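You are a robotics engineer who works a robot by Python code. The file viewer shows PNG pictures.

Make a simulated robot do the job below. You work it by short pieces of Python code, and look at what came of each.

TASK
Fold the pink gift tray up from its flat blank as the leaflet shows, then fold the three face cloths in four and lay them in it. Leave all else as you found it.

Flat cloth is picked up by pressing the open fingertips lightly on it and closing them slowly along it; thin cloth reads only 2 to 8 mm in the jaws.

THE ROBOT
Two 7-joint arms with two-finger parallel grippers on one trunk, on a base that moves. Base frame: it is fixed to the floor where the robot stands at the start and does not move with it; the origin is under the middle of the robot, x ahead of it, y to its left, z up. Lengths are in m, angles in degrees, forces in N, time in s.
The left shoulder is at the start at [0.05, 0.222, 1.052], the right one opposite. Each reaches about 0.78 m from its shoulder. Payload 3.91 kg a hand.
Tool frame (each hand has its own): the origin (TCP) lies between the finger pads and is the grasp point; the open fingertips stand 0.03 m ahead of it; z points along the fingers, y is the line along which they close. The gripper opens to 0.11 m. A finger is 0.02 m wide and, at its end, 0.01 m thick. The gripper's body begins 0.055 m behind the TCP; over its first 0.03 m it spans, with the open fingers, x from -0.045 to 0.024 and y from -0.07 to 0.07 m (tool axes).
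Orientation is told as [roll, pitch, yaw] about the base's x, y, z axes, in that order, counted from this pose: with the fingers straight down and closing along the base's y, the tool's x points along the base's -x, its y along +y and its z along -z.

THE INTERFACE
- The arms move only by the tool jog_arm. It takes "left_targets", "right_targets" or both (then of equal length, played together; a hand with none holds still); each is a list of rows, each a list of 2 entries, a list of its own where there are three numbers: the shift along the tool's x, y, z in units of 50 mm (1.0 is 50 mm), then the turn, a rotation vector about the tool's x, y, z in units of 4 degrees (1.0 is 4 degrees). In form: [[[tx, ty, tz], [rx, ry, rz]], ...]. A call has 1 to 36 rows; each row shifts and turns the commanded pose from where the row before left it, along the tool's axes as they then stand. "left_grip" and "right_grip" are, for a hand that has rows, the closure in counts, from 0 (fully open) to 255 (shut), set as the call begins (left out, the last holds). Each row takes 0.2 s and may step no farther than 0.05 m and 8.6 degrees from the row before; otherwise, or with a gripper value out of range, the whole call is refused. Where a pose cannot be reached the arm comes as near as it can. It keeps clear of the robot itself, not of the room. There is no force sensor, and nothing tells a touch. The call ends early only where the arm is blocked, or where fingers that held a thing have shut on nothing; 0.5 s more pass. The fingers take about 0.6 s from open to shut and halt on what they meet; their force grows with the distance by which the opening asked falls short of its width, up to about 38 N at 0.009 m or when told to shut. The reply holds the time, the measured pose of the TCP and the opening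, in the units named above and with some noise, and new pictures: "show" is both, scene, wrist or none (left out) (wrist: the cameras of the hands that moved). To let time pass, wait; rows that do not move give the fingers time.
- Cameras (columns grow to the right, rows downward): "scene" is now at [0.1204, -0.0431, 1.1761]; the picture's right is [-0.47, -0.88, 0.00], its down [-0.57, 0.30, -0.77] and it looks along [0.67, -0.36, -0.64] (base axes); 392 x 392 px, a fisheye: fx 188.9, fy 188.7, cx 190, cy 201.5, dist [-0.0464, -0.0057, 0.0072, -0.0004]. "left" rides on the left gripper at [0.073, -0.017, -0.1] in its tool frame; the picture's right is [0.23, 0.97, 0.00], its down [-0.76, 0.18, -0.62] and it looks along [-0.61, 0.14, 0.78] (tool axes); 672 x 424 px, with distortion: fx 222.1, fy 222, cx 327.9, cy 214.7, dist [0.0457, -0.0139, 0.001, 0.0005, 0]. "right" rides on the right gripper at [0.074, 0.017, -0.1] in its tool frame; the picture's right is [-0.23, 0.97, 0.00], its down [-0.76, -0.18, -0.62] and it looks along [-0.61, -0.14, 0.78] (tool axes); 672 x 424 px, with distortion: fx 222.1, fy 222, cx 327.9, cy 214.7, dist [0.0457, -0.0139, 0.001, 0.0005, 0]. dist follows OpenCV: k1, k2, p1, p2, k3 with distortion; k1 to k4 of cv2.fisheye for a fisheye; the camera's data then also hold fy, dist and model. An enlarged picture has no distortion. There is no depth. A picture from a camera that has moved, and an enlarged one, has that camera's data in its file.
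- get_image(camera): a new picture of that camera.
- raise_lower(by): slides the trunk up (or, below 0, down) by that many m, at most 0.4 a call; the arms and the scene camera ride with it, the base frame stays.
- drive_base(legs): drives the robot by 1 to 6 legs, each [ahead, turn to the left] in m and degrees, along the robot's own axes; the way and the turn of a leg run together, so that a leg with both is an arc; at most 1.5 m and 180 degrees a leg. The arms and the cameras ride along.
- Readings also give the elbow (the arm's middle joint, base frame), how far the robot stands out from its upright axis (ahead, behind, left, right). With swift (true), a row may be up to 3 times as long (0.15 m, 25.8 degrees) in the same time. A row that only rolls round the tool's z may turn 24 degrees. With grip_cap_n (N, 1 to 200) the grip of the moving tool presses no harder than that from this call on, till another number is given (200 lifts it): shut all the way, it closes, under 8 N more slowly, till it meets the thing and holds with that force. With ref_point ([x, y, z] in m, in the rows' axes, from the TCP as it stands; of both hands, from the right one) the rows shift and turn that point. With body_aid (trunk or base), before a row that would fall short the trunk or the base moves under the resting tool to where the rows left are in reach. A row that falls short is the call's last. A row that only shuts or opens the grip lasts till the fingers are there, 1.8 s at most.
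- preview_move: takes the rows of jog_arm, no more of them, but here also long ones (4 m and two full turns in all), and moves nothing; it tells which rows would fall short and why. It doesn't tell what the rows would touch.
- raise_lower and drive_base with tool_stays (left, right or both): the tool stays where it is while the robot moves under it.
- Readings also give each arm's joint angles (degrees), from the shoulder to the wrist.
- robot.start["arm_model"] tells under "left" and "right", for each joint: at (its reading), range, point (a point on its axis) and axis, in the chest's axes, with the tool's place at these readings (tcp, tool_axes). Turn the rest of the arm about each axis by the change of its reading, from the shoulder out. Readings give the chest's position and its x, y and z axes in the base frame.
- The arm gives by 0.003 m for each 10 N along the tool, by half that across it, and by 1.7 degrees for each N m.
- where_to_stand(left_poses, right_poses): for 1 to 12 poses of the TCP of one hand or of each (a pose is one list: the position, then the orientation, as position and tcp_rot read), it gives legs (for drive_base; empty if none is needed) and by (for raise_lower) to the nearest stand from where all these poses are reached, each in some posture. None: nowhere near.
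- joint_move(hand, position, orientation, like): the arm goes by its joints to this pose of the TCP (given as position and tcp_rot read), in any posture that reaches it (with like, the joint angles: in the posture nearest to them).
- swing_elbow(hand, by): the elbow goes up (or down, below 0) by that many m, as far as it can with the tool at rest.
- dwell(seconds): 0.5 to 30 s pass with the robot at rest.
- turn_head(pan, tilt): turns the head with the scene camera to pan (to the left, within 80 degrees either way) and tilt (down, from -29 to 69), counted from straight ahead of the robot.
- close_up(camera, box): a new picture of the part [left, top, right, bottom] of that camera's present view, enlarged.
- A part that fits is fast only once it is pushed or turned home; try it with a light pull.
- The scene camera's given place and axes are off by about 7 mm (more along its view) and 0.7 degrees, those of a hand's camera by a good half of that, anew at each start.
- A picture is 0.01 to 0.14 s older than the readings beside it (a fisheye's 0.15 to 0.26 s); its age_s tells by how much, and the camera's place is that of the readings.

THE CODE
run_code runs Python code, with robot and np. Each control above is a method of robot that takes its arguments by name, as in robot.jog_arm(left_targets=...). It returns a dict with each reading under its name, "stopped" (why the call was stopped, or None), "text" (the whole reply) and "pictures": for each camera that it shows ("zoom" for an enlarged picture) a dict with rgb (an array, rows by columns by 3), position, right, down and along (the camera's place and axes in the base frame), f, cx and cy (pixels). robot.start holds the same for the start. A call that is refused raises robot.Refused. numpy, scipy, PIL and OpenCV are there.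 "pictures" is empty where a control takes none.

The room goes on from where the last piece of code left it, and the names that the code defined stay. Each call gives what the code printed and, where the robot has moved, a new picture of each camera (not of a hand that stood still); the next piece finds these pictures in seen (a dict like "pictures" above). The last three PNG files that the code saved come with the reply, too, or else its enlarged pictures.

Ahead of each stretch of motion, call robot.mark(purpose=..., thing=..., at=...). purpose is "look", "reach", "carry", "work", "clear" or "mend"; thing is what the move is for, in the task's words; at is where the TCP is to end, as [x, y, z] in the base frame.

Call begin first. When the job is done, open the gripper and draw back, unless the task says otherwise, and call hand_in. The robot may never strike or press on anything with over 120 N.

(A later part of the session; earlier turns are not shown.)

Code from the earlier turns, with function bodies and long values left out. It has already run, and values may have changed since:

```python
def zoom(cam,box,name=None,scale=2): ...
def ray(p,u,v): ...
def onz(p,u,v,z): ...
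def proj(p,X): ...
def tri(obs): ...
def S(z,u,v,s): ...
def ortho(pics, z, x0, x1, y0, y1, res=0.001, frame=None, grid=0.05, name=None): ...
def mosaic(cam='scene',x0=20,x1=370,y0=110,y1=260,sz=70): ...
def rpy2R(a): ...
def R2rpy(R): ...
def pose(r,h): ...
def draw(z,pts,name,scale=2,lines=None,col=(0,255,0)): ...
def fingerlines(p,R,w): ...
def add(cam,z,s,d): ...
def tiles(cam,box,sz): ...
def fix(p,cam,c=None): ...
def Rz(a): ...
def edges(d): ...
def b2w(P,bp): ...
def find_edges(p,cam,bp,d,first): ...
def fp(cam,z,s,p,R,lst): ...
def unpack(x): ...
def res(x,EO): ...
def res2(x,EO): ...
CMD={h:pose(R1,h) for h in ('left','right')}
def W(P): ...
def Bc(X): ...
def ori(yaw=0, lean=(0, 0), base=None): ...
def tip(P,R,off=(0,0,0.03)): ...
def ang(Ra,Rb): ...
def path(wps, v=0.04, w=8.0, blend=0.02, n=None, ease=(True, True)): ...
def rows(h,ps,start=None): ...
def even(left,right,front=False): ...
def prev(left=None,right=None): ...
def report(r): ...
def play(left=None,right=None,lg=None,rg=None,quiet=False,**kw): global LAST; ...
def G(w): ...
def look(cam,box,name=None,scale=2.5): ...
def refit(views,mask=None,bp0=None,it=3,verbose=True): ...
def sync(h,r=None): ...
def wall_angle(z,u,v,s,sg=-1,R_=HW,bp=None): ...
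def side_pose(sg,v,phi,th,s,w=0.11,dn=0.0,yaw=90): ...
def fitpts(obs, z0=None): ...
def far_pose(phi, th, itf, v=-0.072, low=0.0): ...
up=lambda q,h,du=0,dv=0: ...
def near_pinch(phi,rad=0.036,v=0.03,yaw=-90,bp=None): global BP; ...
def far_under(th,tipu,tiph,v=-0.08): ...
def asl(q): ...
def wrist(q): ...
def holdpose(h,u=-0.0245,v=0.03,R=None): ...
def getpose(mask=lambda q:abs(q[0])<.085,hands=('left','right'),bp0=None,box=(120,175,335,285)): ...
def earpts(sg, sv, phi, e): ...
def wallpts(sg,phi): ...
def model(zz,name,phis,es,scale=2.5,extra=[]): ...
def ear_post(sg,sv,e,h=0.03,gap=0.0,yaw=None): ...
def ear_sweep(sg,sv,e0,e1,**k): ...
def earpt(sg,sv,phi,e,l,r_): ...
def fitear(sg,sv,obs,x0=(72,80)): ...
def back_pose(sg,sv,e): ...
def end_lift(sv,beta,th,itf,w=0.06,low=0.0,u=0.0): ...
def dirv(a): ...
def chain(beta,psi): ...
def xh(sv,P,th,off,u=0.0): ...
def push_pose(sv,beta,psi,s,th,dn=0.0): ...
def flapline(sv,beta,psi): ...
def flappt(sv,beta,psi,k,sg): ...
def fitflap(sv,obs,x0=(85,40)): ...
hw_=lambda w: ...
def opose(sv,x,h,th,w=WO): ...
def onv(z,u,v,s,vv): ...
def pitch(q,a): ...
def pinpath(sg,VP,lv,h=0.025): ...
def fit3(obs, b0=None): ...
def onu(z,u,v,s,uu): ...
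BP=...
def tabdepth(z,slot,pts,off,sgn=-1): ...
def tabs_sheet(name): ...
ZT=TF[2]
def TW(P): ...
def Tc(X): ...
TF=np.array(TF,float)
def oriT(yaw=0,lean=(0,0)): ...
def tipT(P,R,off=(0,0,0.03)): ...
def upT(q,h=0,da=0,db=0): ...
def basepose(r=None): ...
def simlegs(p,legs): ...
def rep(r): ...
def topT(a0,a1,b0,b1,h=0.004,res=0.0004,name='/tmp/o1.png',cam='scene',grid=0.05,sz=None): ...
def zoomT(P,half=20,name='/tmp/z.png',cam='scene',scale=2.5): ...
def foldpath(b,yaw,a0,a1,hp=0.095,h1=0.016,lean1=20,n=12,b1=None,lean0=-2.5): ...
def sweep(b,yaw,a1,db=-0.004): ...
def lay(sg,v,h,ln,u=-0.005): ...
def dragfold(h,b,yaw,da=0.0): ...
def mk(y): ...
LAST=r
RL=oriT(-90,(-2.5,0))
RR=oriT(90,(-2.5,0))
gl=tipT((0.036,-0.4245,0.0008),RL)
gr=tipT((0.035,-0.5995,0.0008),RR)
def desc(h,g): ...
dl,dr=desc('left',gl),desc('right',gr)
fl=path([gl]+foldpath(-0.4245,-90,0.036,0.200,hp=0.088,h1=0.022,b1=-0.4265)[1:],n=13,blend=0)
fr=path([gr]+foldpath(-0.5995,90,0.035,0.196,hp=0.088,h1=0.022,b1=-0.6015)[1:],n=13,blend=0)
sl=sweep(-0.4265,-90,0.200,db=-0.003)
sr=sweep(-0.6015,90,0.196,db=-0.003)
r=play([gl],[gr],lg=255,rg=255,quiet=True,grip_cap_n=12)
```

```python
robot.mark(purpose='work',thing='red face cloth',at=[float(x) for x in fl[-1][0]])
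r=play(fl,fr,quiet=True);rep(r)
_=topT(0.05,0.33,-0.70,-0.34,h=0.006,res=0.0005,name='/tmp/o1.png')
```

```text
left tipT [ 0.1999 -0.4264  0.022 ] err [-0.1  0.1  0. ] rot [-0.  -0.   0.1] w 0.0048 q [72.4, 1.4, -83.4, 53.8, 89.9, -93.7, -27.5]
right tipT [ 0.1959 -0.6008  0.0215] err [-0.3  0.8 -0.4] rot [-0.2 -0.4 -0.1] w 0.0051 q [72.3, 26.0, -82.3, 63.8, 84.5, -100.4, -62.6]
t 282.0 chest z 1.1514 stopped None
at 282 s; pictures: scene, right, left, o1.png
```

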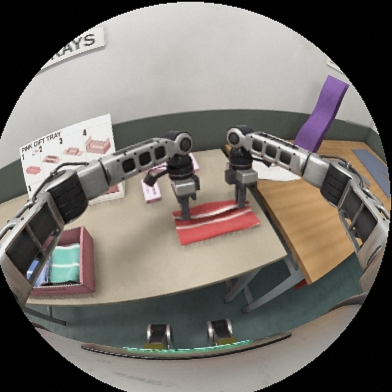

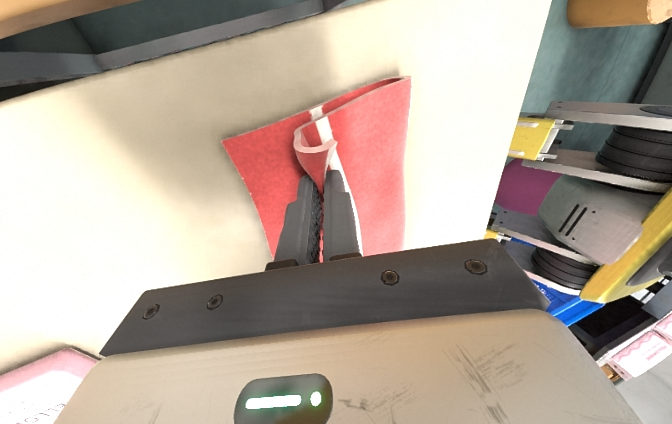

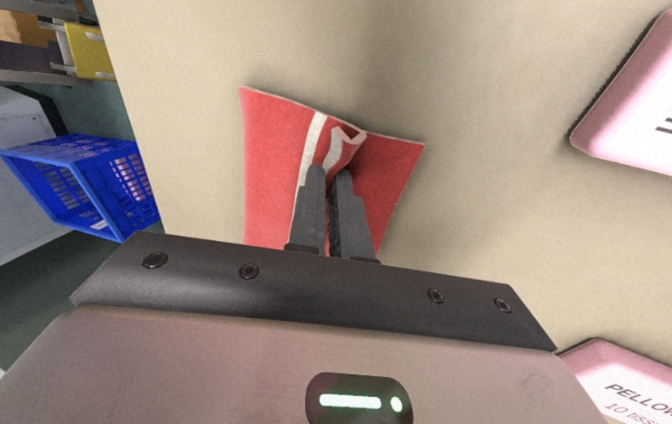

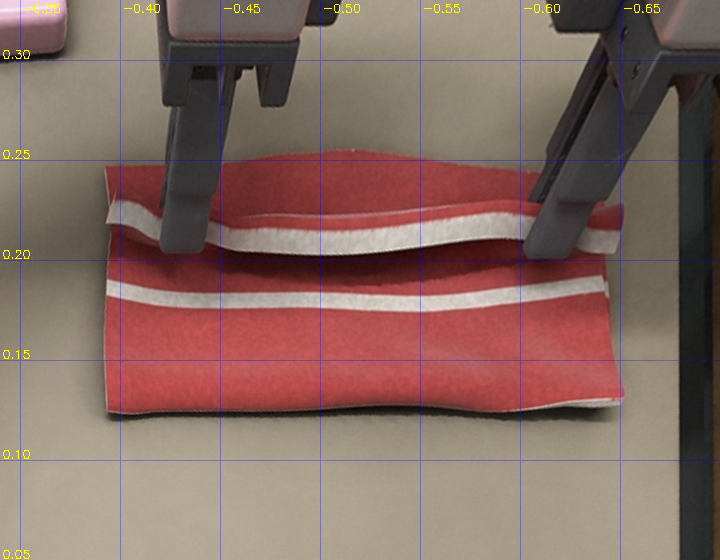

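```python
robot.mark(purpose='work',thing='red face cloth',at=[float(x) for x in sl[-1][0]])
r=play(sl,sr,lg=G(0.022),rg=G(0.022),quiet=True);rep(r)
_=topT(0.07,0.31,-0.70,-0.34,h=0.006,res=0.0004,name='/tmp/o1.png')
```

```text
left tipT [ 0.2713 -0.4293  0.065 ] err [0.1 0.2 0. ] rot [-0.1 -0.2 -0. ] w 0.0219 q [80.0, 3.4, -86.3, 59.5, 79.7, -87.4, -23.4]
right tipT [ 0.2666 -0.6041  0.0654] err [-0.4  0.4  0.4] rot [-0.  -0.1 -0.1] w 0.0222 q [76.7, 28.7, -79.7, 69.1, 77.8, -89.3, -61.2]
t 284.0 chest z 1.1517 stopped None
at 284 s; pictures: scene, right, left, o1.png
```

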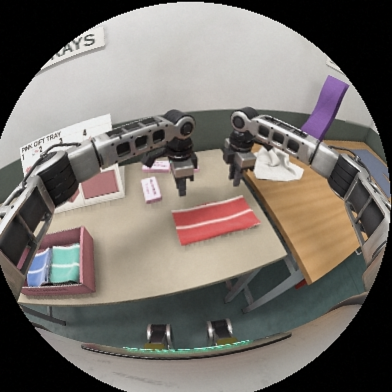

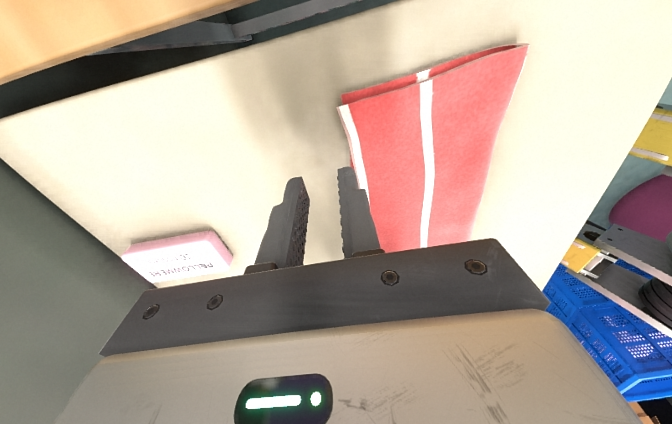

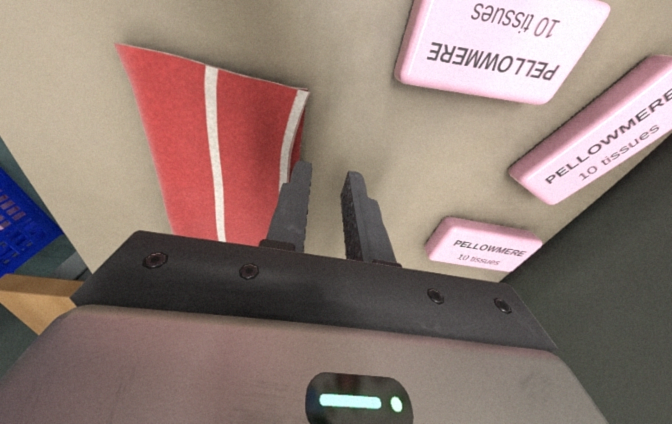

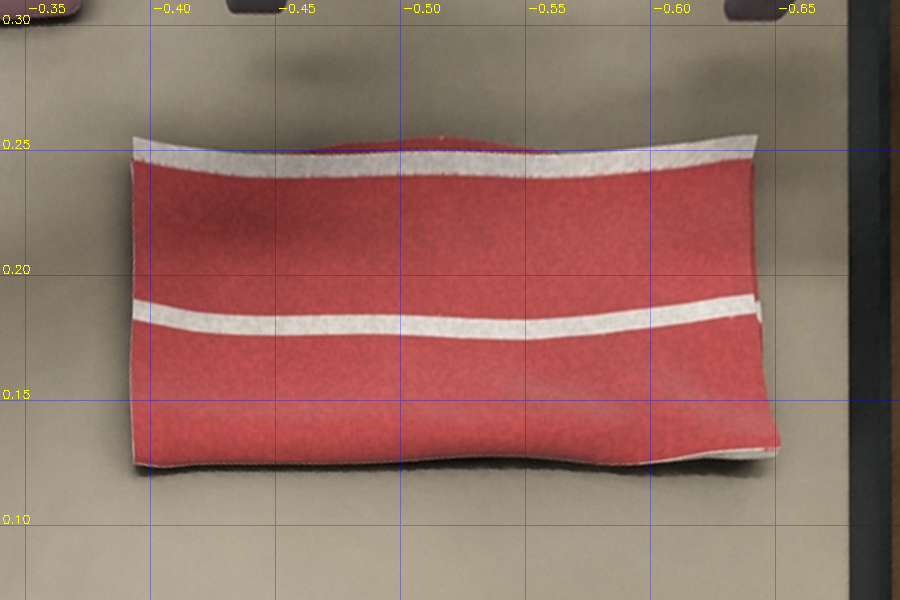

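```python
def isposes(v):
    return isinstance(v,list) and len(v)>1 and isinstance(v[0],tuple) and len(v[0])==2 and getattr(v[0][1],'shape',None)==(3,3)
names=[k for k,v in list(globals().items()) if isposes(v)]
print([(k,len(globals()[k])) for k in names])
print(BP,TF)
_=topT(0.0,0.26,-0.16,0.20,h=0.025,res=0.0004,name='/tmp/o1.png')
_=zoomT((0.118,0.021,0.03),half=42,name='/tmp/z.png')
```

```text
[('Rr', 14), ('C', 22), ('Lp', 6), ('L1', 12), ('R1_', 7), ('L2', 6), ('L3', 18), ('ps', 5), ('L', 14), ('arc', 11), ('rest', 10), ('FL', 21), ('FR', 21), ('out', 6), ('go', 13), ('carry', 6), ('LL', 28), ('runin', 5), ('dl', 7), ('dr', 7), ('fl', 13), ('fr', 13), ('sl', 8), ('sr', 8)]
[  0.5768  -0.2716   0.8032 -10.782 ] [  0.4567  -0.2675   0.8004 -12.1607]
at 284 s; pictures: o1.png, z.png
```

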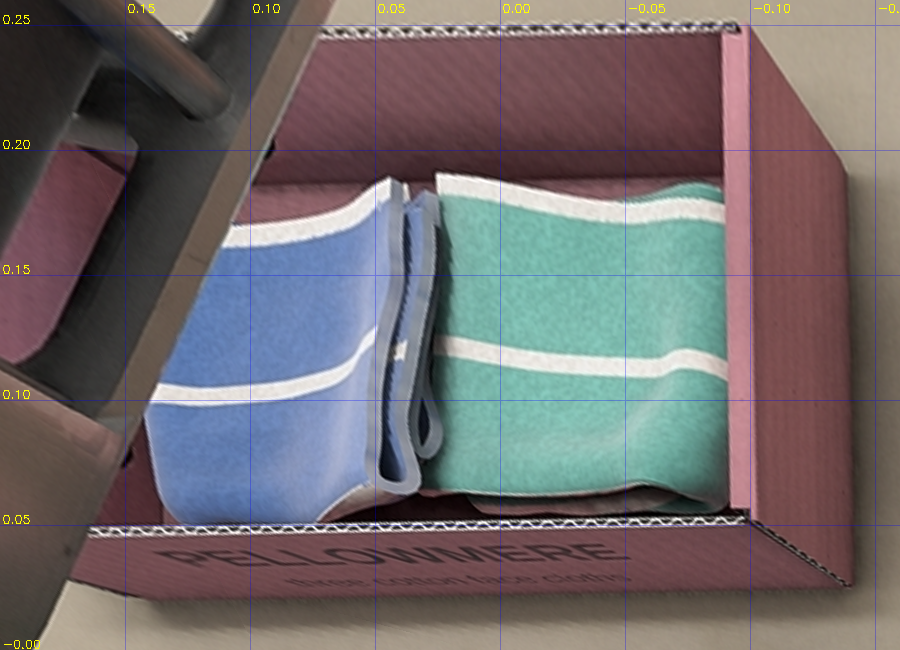

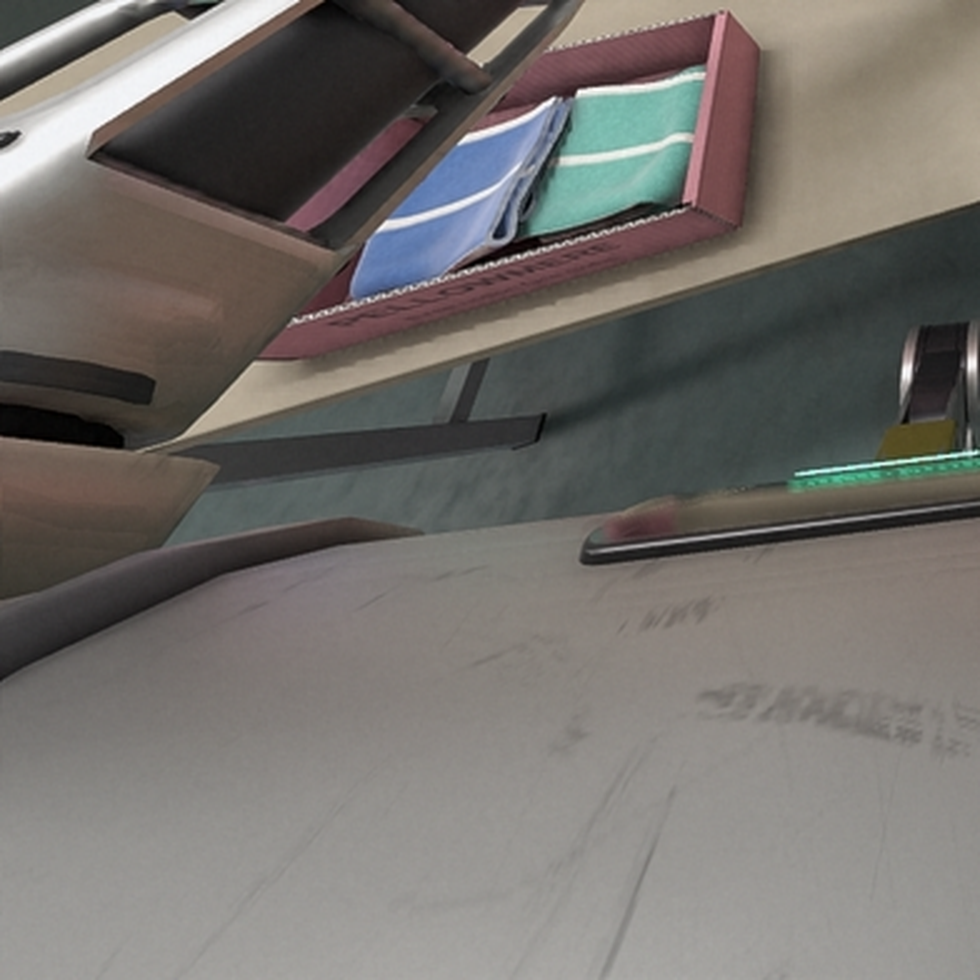

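```python
def showB(ps):
    for p,R in ps:
        t=Bc(p+R[:,2]*.03);z=-(R[:,2]@Rz(BP[3]))
        print('  ',t.round(4),'lean u,v',np.degrees([np.arctan2(z[0],z[2]),np.arctan2(z[1],z[2])]).round(1))
for k in ['carry','runin','arc','out','LL','go','L']:
    print(k);showB(globals()[k])
```

```text
carry
   [0.1019 0.4194 0.0972] lean u,v [-0. -0.]
   [0.0806 0.3669 0.1722] lean u,v [0.1 3. ]
   [0.012 0.17  0.203] lean u,v [ 0. 18.]
   [-0.005  0.05   0.192] lean u,v [ 0. 33.]
   [-0.005 -0.003  0.16 ] lean u,v [ 0. 41.]
   [-0.005 -0.004  0.126] lean u,v [ 0. 41.]
runin
   [-0.005 -0.012  0.131] lean u,v [ 0. 44.]
   [-0.005 -0.027  0.135] lean u,v [-0. 50.]
   [-0.005 -0.042  0.134] lean u,v [-0. 55.]
   [-0.005 -0.05   0.129] lean u,v [-0. 58.]
   [-0.005 -0.048  0.122] lean u,v [-0. 58.]
arc
   [ 0.0055 -0.2979 -0.002 ] lean u,v [ 0.  -4.5]
   [ 0.0055 -0.2939 -0.002 ] lean u,v [ 0.  -4.5]
   [ 0.0055 -0.2942  0.0012] lean u,v [ 0.  -3.4]
   [ 0.0055 -0.294   0.0067] lean u,v [ 0.  -1.7]
   [ 0.0055 -0.2934  0.0133] lean u,v [-0.   0.4]
   [ 0.0055 -0.2922  0.0209] lean u,v [-0.   2.8]
   [ 0.0055 -0.2906  0.0284] lean u,v [-0.   5.3]
   [ 0.0055 -0.2885  0.0358] lean u,v [-0.1  7.7]
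   [ 0.0054 -0.2859  0.043 ] lean u,v [-0.1 10.2]
   [ 0.0054 -0.2838  0.0481] lean u,v [-0.1 11.9]
   [ 0.0054 -0.2824  0.0511] lean u,v [-0.1 13. ]
out
   [-0.005  0.092  0.027] lean u,v [ 0. 12.]
   [-0.005  0.095  0.033] lean u,v [-0.  9.]
   [-0.005  0.097  0.049] lean u,v [0. 6.]
   [-0.005  0.097  0.073] lean u,v [-0.  3.]
   [-0.005  0.097  0.1  ] lean u,v [-0.  1.]
   [-0.005  0.1    0.118] lean u,v [-0. -0.]
LL
   [0.194  0.5063 0.0621] lean u,v [-0. -0.]
   [0.1778 0.4949 0.0616] lean u,v [-0. -0.]
   [0.1615 0.4825 0.0598] lean u,v [-0. -0.]
   [0.1446 0.4641 0.0508] lean u,v [-0. -0.]
   [0.1278 0.4454 0.0415] lean u,v [-0. -0.]
   [0.1111 0.4269 0.0316] lean u,v [-0. -0.]
   [0.1069 0.4223 0.01  ] lean u,v [-0. -0.]
   [0.1069 0.4223 0.002 ] lean u,v [-0. -0.]
   [0.1046 0.4209 0.0456] lean u,v [-0. -0.]
   [0.0995 0.413  0.1015] lean u,v [0.  0.2]
   [0.087  0.3826 0.1489] lean u,v [0.1 2.1]
   [0.0704 0.3376 0.1762] lean u,v [0.1 5.2]
   [0.0508 0.2814 0.1853] lean u,v [0.1 9.5]
   [0.0312 0.225  0.1942] lean u,v [ 0.1 13.8]
   [0.0132 0.1682 0.2009] lean u,v [ 0.  18.2]
   [0.0032 0.1078 0.1971] lean u,v [ 0.  25.8]
   [-0.004   0.0487  0.1876] lean u,v [ 0.  33.4]
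   [-0.005   0.0031  0.1562] lean u,v [ 0. 41.]
   [-0.005 -0.004  0.126] lean u,v [ 0. 41.]
   [-0.005  0.004  0.116] lean u,v [ 0. 40.]
   [-0.005  0.017  0.107] lean u,v [ 0. 38.]
   [-0.005  0.031  0.096] lean u,v [-0. 35.]
   [-0.005  0.045  0.082] lean u,v [-0. 31.]
   [-0.005  0.058  0.065] lean u,v [ 0. 27.]
   [-0.005  0.07   0.048] lean u,v [-0. 22.]
   [-0.005  0.08   0.034] lean u,v [ 0. 18.]
   [-0.005  0.086  0.027] lean u,v [ 0. 15.]
   [-0.005  0.089  0.025] lean u,v [ 0. 14.]
go
   [ 0.0076 -0.0477  0.104 ] lean u,v [-0. -0.]
   [ 0.0202 -0.0104  0.1079] lean u,v [-0. -0.]
   [0.0328 0.0269 0.1118] lean u,v [-0. -0.]
   [0.0464 0.0632 0.1139] lean u,v [-0. -0.]
   [0.062  0.0978 0.1121] lean u,v [-0. -0.]
   [0.0781 0.132  0.1095] lean u,v [-0. -0.]
   [0.0941 0.1662 0.1068] lean u,v [-0. -0.]
   [0.1103 0.2003 0.1039] lean u,v [-0. -0.]
   [0.1274 0.2331 0.0963] lean u,v [-0.2  0. ]
   [0.1463 0.2635 0.0804] lean u,v [-0.9  0.1]
   [0.1656 0.2936 0.063 ] lean u,v [-1.7  0.1]
   [0.181  0.3177 0.0491] lean u,v [-2.2  0.1]
   [0.1877 0.3283 0.043 ] lean u,v [-2.5  0.1]
L
   [-0.0047  0.0954  0.0581] lean u,v [-0.  10.6]
   [-0.0051  0.0979  0.0883] lean u,v [ 0.  13.6]
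   [-0.0089  0.1215  0.109 ] lean u,v [ 0.  11.8]
   [-0.0134  0.1455  0.12  ] lean u,v [0.2 9.4]
   [-0.0173  0.1612  0.1204] lean u,v [0.7 7.7]
   [-0.021   0.1768  0.1208] lean u,v [0.9 5.9]
   [-0.0246  0.1924  0.1212] lean u,v [0.9 4.1]
   [-0.0281  0.208   0.1216] lean u,v [0.7 2.4]
   [-0.0315  0.2235  0.122 ] lean u,v [0.2 0.6]
   [-0.035   0.2378  0.1222] lean u,v [-0.4 -0.1]
   [-0.0387  0.2512  0.1222] lean u,v [-1.1 -0.1]
   [-0.0423  0.2646  0.1222] lean u,v [-1.7 -0.1]
   [-0.0453  0.2753  0.1222] lean u,v [-2.3  0. ]
   [-0.0465  0.2799  0.1222] lean u,v [-2.5  0.1]
at 284 s; pictures: none, as the robot has not moved
```

```python
g2=tipT((0.184,-0.524,0.0048),oriT(0))
toL=path([CMD['left'],tipT((0.225,-0.485,0.06),oriT(-42)),upT(g2,0.025)],v=0.04,w=8.2,ease=(True,False),n=12)+[upT(g2,0.008),upT(g2,0.002),g2]
restR=tipT((0.03,-0.75,0.17),oriT(60))
toR=path([CMD['right'],tipT((0.22,-0.69,0.13),oriT(80)),restR],v=0.04,blend=0.03,n=10)
lift=[g2,upT(g2,0.075),tipT((0.175,-0.47,0.155),oriT(0,(0,4))),lay(1,-0.36,0.172,15,u=0.012),lay(1,-0.21,0.168,30)]
carry=path(lift,v=0.045,blend=0.02)
layw=[lay(1,-0.21,0.168,30),lay(1,-0.16,0.16,35),lay(1,-0.11,0.146,40),lay(1,-0.06,0.124,42),lay(1,-0.025,0.106,42),lay(1,0.003,0.094,40),lay(1,0.022,0.082,37),lay(1,0.035,0.066,33),lay(1,0.041,0.052,29)]
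LY=path(layw,v=0.025,blend=0.008)
out=[lay(1,0.045,0.052,26),lay(1,0.052,0.056,21),lay(1,0.058,0.068,16),lay(1,0.061,0.09,11),lay(1,0.063,0.12,6),lay(1,0.063,0.15,3)]
print(len(toL),len(toR),len(carry),len(LY))
r=prev(toL,toR)
r=prev([toL[5],toL[11],g2]+carry[1::2]+[carry[-1]]+LY+out)
print(r.keys())
```

```text
15 10 12 13
every row is in reach
every row is in reach
dict_keys(['stopped', 'text', 'every row is in reach', 'pictures'])
at 284 s; pictures: scene
```

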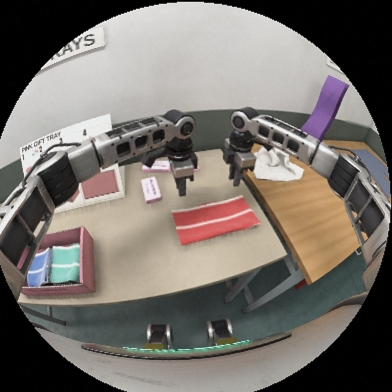

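```python
robot.mark(purpose='reach',thing='red face cloth',at=[float(x) for x in g2[0]])
r=play(toL,toR,lg=G(0.07),rg=G(0.09),quiet=True);rep(r)
_=topT(0.07,0.31,-0.70,-0.34,h=0.006,res=0.0004,name='/tmp/o1.png')
```

```text
left tipT [ 0.1841 -0.5237  0.0065] err [0.1 0.4 1.7] rot [-0.2 -0.   0.1] w 0.0693 q [71.0, -12.6, -87.0, 53.2, 71.0, -84.4, 76.9]
right tipT [ 0.0302 -0.7488  0.1702] err [0.2 1.2 0.2] rot [-0.1 -0.2 -0.2] w 0.0906 q [78.3, 84.0, -69.8, 119.7, 93.0, -98.0, -34.7]
t 287.5 chest z 1.1523 stopped None
at 287 s; pictures: scene, right, left, o1.png
```

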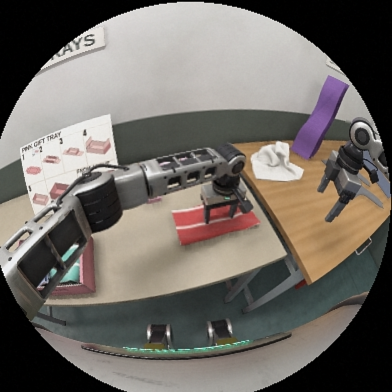

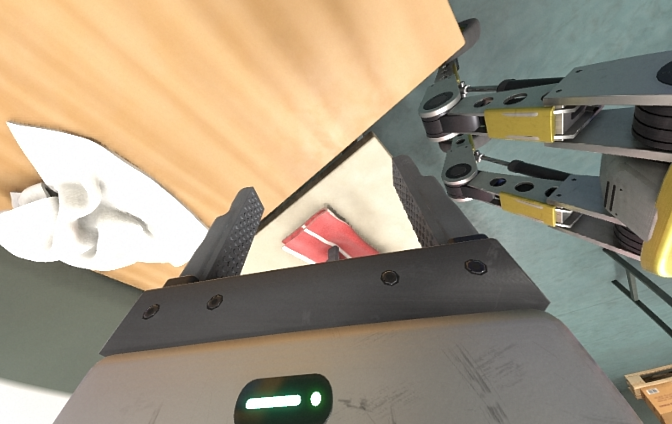

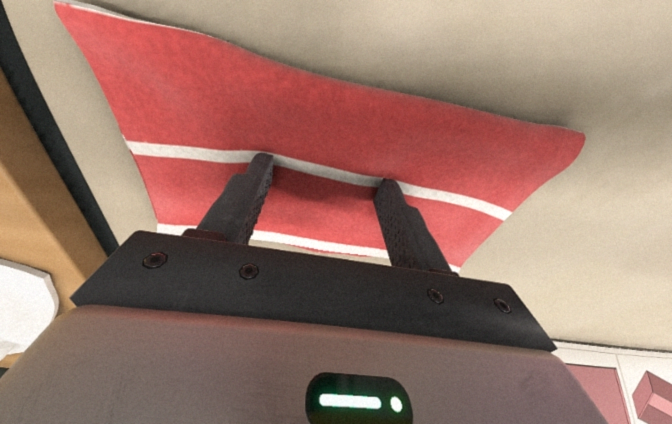

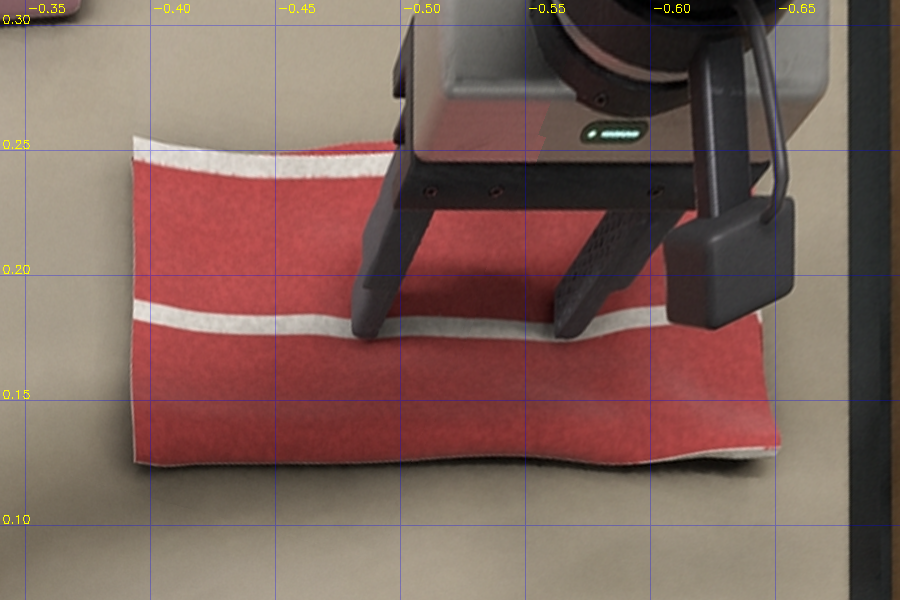

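```python
robot.mark(purpose='work',thing='red face cloth',at=[float(x) for x in g2[0]])
r=play([g2],None,lg=255,quiet=True,grip_cap_n=12);rep(r)
_=topT(0.07,0.31,-0.70,-0.34,h=0.006,res=0.0004,name='/tmp/o1.png')
```

```text
left tipT [ 0.1845 -0.5241  0.0066] err [ 0.3 -0.1  1.8] rot [-0.1 -0.4  0.1] w 0.0117 q [70.9, -12.7, -86.9, 53.3, 70.4, -84.5, 77.1]
right tipT [ 0.0297 -0.7497  0.1703] err [-0.4  0.4  0.3] rot [-0.1 -0.2 -0.2] w 0.0906 q [78.3, 84.1, -69.8, 119.6, 93.1, -98.0, -34.9]
t 292.1 chest z 1.1523 stopped None
at 292 s; pictures: scene, left, o1.png
```

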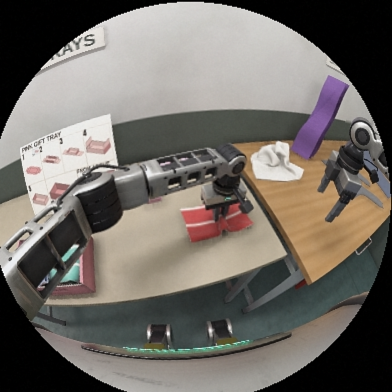

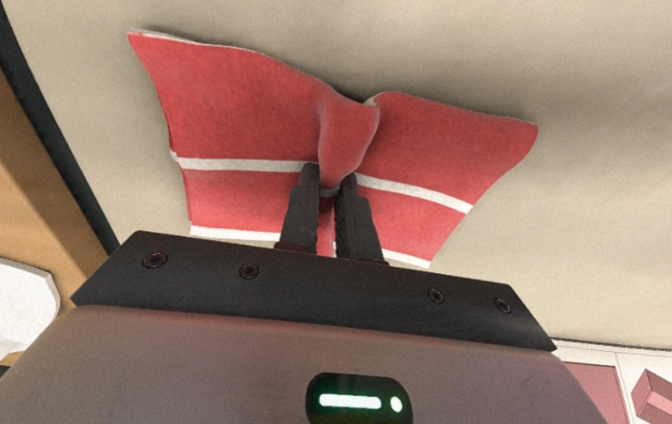

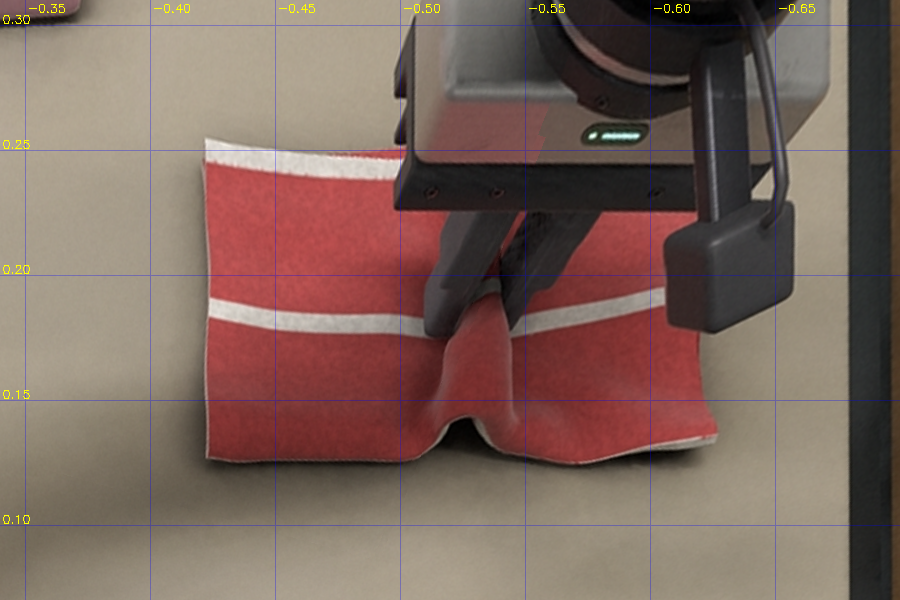

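```python
_=look('left',(250,70,420,260),'/tmp/z1.png',2.0)
_=zoomT((0.17,-0.524,0.01),half=16,name='/tmp/z2.png')
```

```text
at 292 s; pictures: z1.png, z2.png
```

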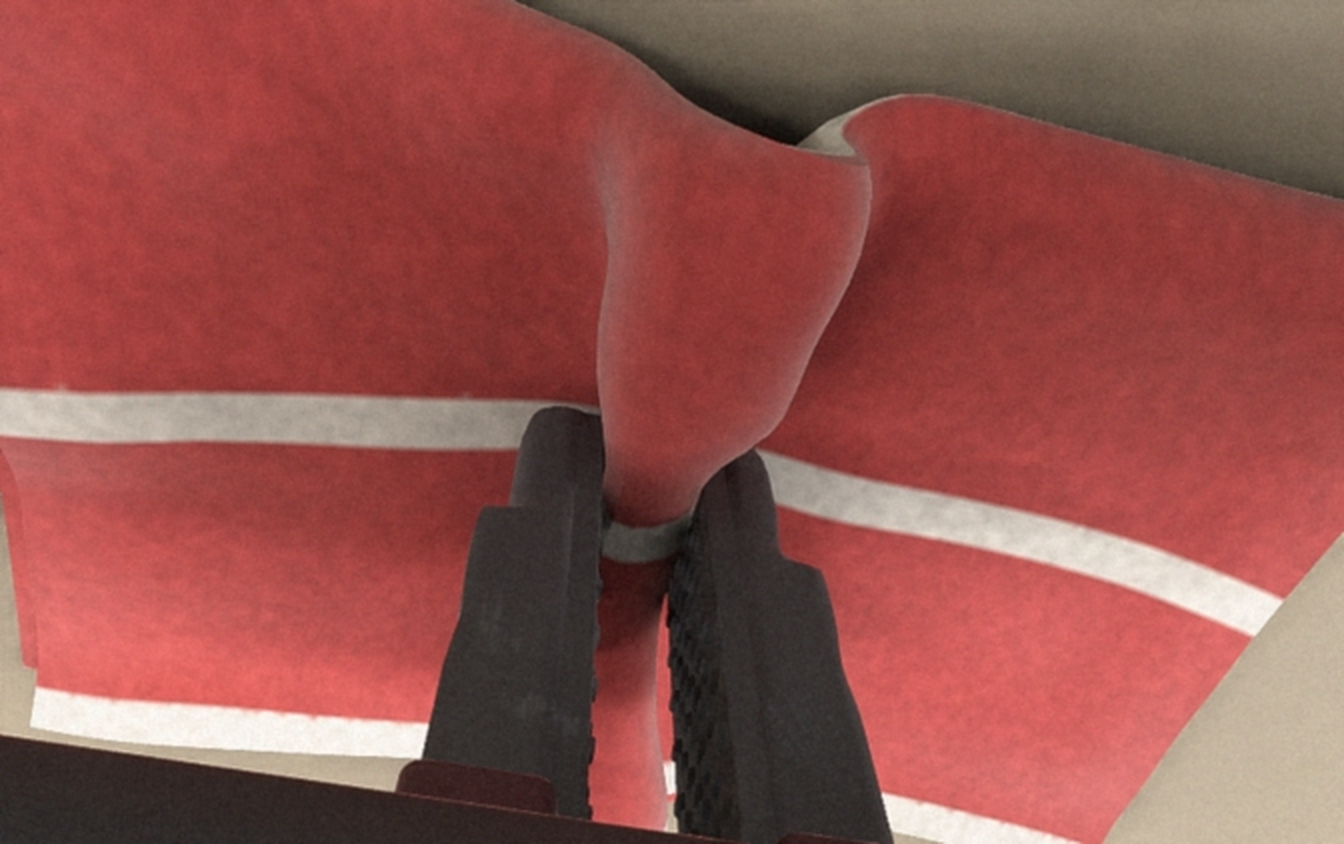

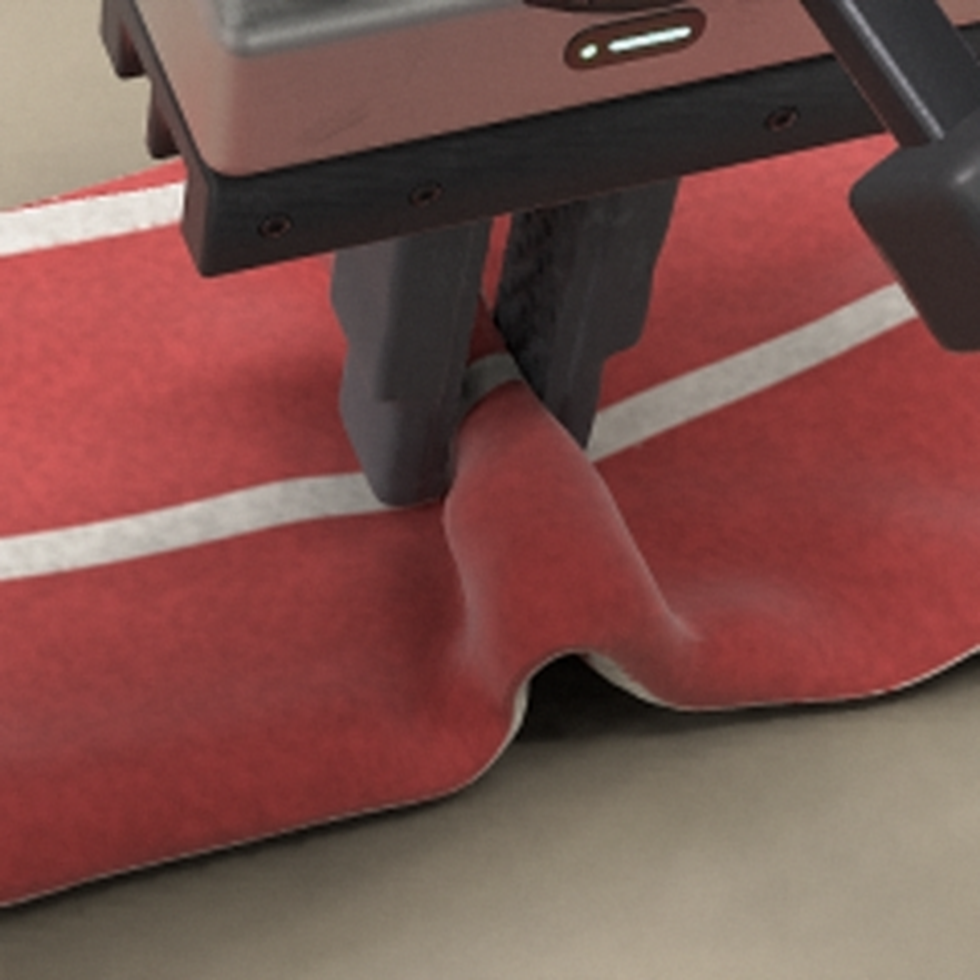

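```python
robot.mark(purpose='carry',thing='red face cloth',at=[float(x) for x in carry[-1][0]])
r=play(carry,None,quiet=True);rep(r)
_=zoomT(Tc(W((-0.005,-0.22,0.115))),half=42,name='/tmp/z2.png')
```

```text
left tipT [ 0.1177 -0.1885  0.1707] err [-0.6  0.3 -0.1] rot [-0.   0.   0.2] w 0.0102 q [56.9, 82.1, -53.1, 133.6, 104.1, -69.5, 60.3]
right tipT [ 0.0299 -0.7499  0.1701] err [-0.1  0.1  0.1] rot [-0.1 -0.1 -0.2] w 0.0906 q [78.2, 84.2, -69.8, 119.7, 93.0, -97.9, -34.9]
t 295.1 chest z 1.153 stopped None
at 295 s; pictures: scene, left, z2.png
```

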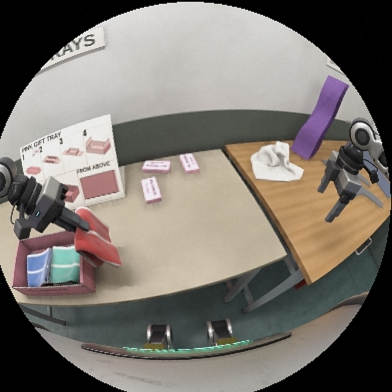

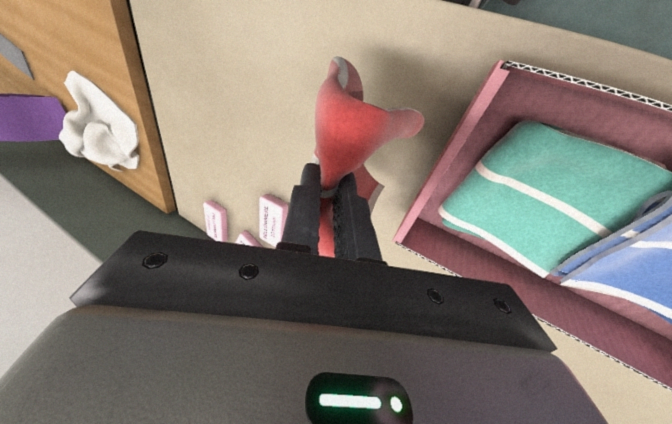

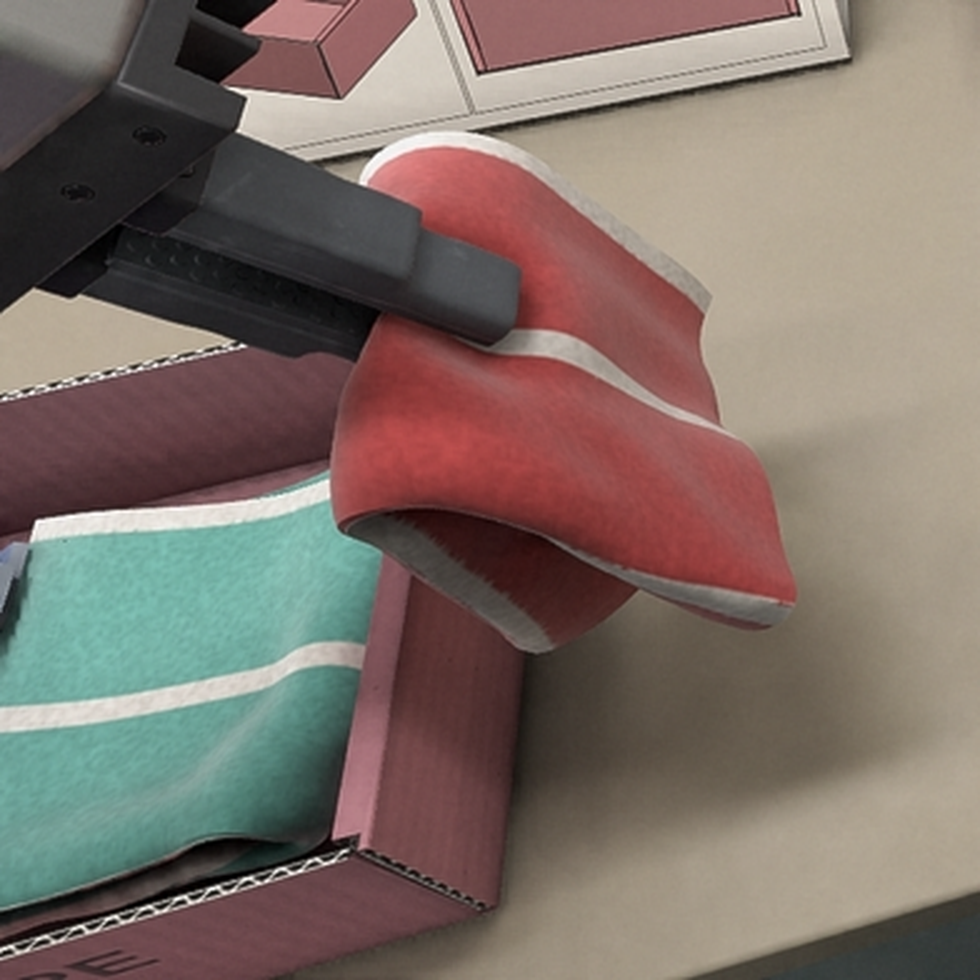

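```python
pz=zoomT(Tc(W((-0.005,-0.22,0.115))),half=42,name='/tmp/z2.png')
pl=look('left',(250,30,560,260),'/tmp/z1.png',2.0)
print(pz['rgb'].shape,pl['rgb'].shape)
```

```text
(392, 392, 3) (422, 672, 3)
at 296 s; pictures: z2.png, z1.png
```

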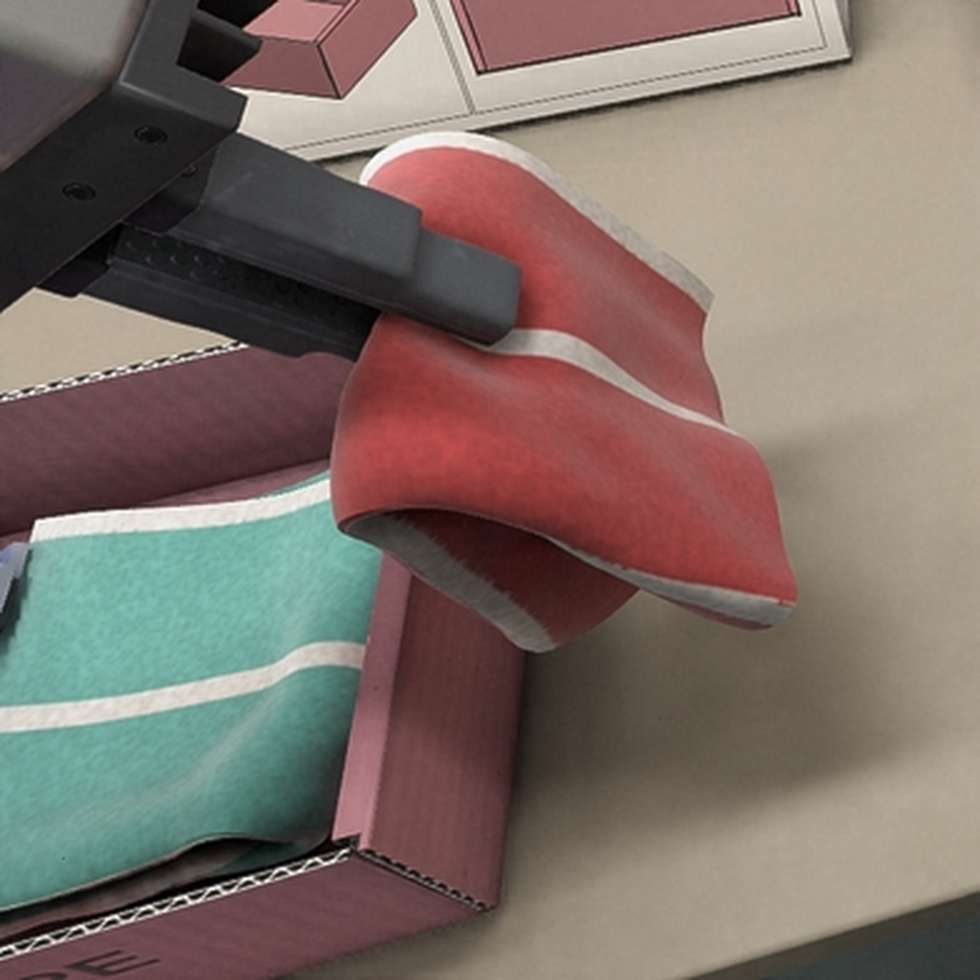

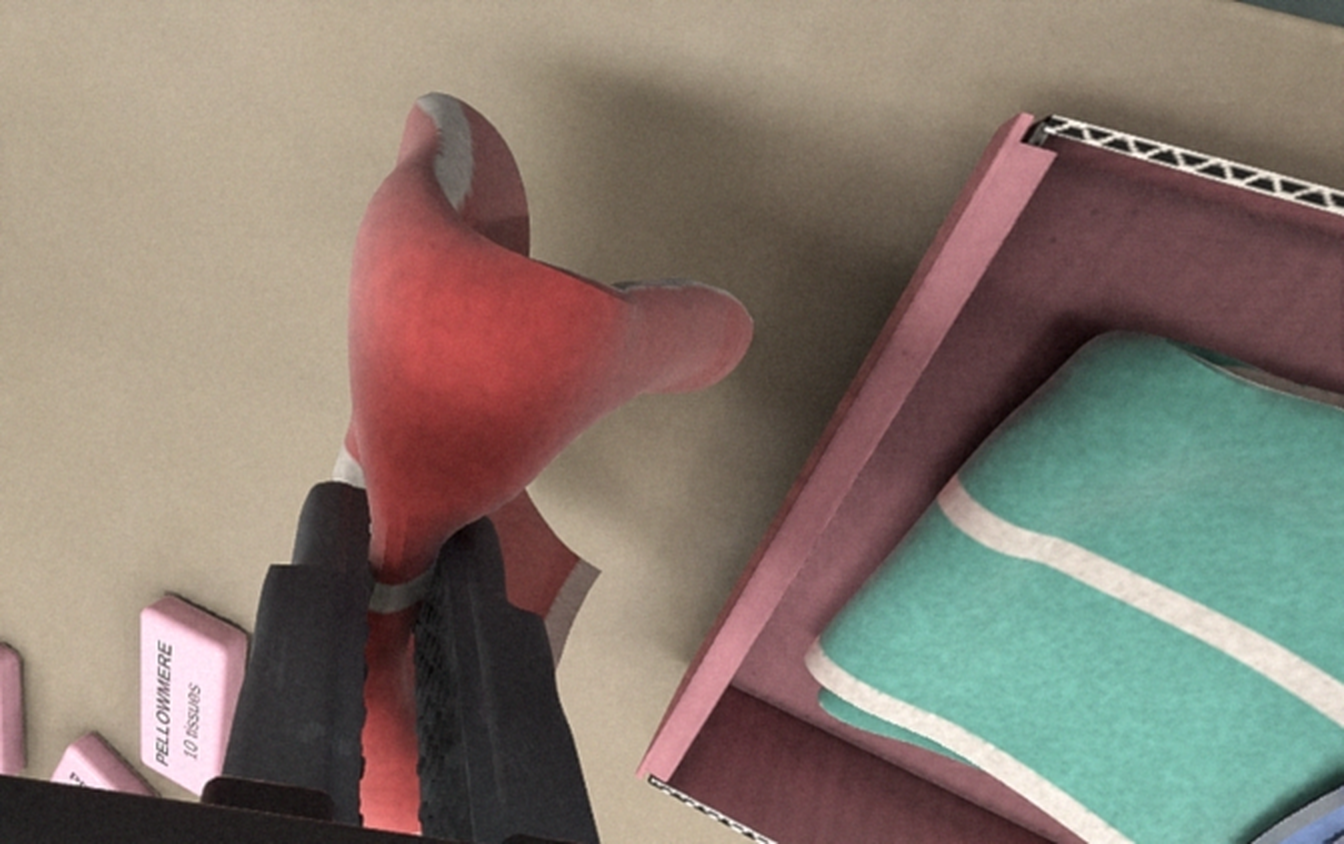

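```python
for nm,a,b in [('lead near',(537,648),(740,320)),('trail near',(793,606),(430,98)),('spine near',(345,528),(615,290)),('rim near inner',(333,838),(1055,155))]:
    X,e=tri([(pz,a[0]/2.5,a[1]/2.5),(pl,b[0]/2,b[1]/2)]);print(nm,Bc(X).round(4),e)
for nm,b in [('rim far',(668,782)),('rim far outer',(640,772)),('rim near in',(1055,155)),('rim near out',(1025,116)),('front wall',(1330,215))]:
    print(nm,Bc(onz(pl,b[0]/2,b[1]/2,ZT+0.076)).round(4))
for h in (0.06,0.07,0.08): print('lead far',h,Bc(onz(pl,300,285,ZT+h)).round(4),'trail far',Bc(onz(pz,712/2.5,298/2.5,ZT+h+0.01)).round(4))
p,R=pose(LAST,'left');print(Bc(p+R[:,2]*.03))
for b in [(1110,340),(810,660)]: print('green',Bc(onz(pl,b[0]/2,b[1]/2,ZT+0.02)).round(4))
```

```text
lead near [-0.0399 -0.1812  0.057 ] [0.0005, 0.0005]
trail near [-0.0645 -0.2615  0.0868] [0.0008, 0.0008]
spine near [-0.0562 -0.1878  0.1687] [0.0004, 0.0004]
rim near inner [-0.0847 -0.1409  0.0718] [0.0003, 0.0003]
rim far [ 0.0831 -0.1411  0.0732]
rim far outer [ 0.0847 -0.1497  0.0732]
rim near in [-0.0849 -0.1408  0.0732]
rim near out [-0.0891 -0.1488  0.0732]
front wall [-0.087  -0.0984  0.0732]
lead far 0.06 [ 0.0363 -0.188   0.0572] trail far [ 0.0635 -0.2328  0.0672]
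lead far 0.07 [ 0.0314 -0.1868  0.0672] trail far [ 0.0557 -0.2362  0.0772]
lead far 0.08 [ 0.0264 -0.1855  0.0772] trail far [ 0.0479 -0.2396  0.0872]
[-0.0056 -0.2097  0.1679]
green [-0.0558 -0.1027  0.0172]
green [ 0.0538 -0.1185  0.0172]
at 296 s; pictures: none, as the robot has not moved
```

```python
U=-0.003
layw=[CMD['left'],lay(1,-0.16,0.157,35,U),lay(1,-0.11,0.14,40,U),lay(1,-0.07,0.121,42,U),lay(1,-0.035,0.105,42,U),lay(1,-0.003,0.094,40,U),lay(1,0.021,0.081,37,U),lay(1,0.035,0.065,33,U),lay(1,0.042,0.05,29,U)]
LY=path(layw,v=0.025,blend=0.008)
out=[lay(1,0.046,0.05,26,U),lay(1,0.053,0.054,21,U),lay(1,0.059,0.066,16,U),lay(1,0.062,0.09,11,U),lay(1,0.063,0.12,6,U),lay(1,0.063,0.15,3,U)]
r=prev(LY+out)
if 'every row' in r['text']:
    robot.mark(purpose='carry',thing='red face cloth',at=[float(x) for x in LY[-1][0]])
    r=play(LY,None,quiet=True);rep(r)
    _=zoomT((0.118,0.021,0.03),half=42,name='/tmp/z.png')
```

```text
every row is in reach
left tipT [0.1139 0.0629 0.0523] err [-0.2 -0.3 -0.5] rot [-0.1  0.1 -0.1] w 0.0099 q [44.5, 104.9, -76.7, 101.2, 130.0, -58.4, -10.7]
right tipT [ 0.0299 -0.7498  0.1701] err [-0.1  0.2  0.1] rot [-0.1 -0.2 -0.2] w 0.0906 q [78.2, 84.2, -69.8, 119.7, 93.0, -97.9, -34.9]
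t 298.6 chest z 1.153 stopped None
at 299 s; pictures: scene, left, z.png
```

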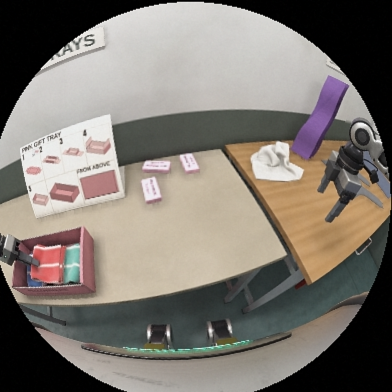

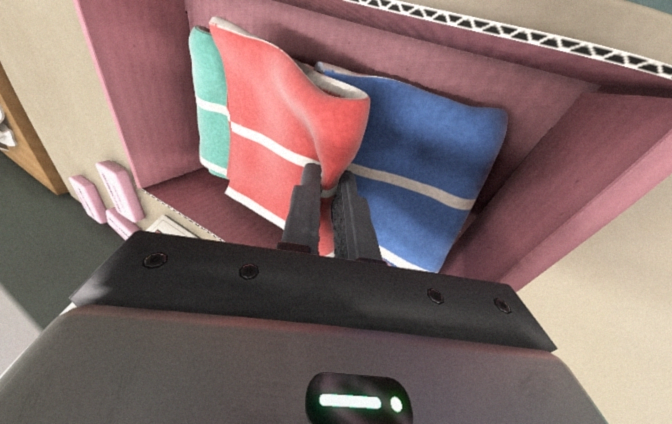

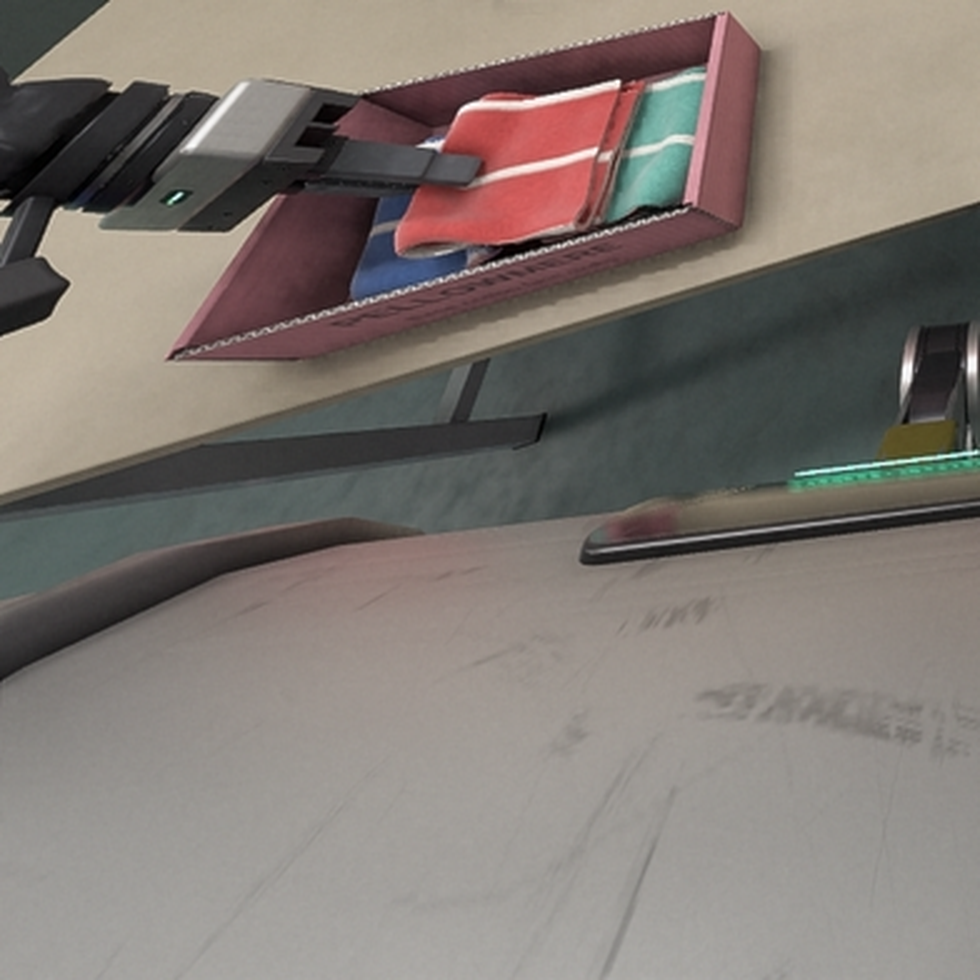

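```python
_=zoomT((0.118,0.021,0.04),half=16,name='/tmp/z.png')
_=look('left',(170,0,480,260),'/tmp/z1.png',2.0)
```

```text
at 299 s; pictures: z.png, z1.png
```

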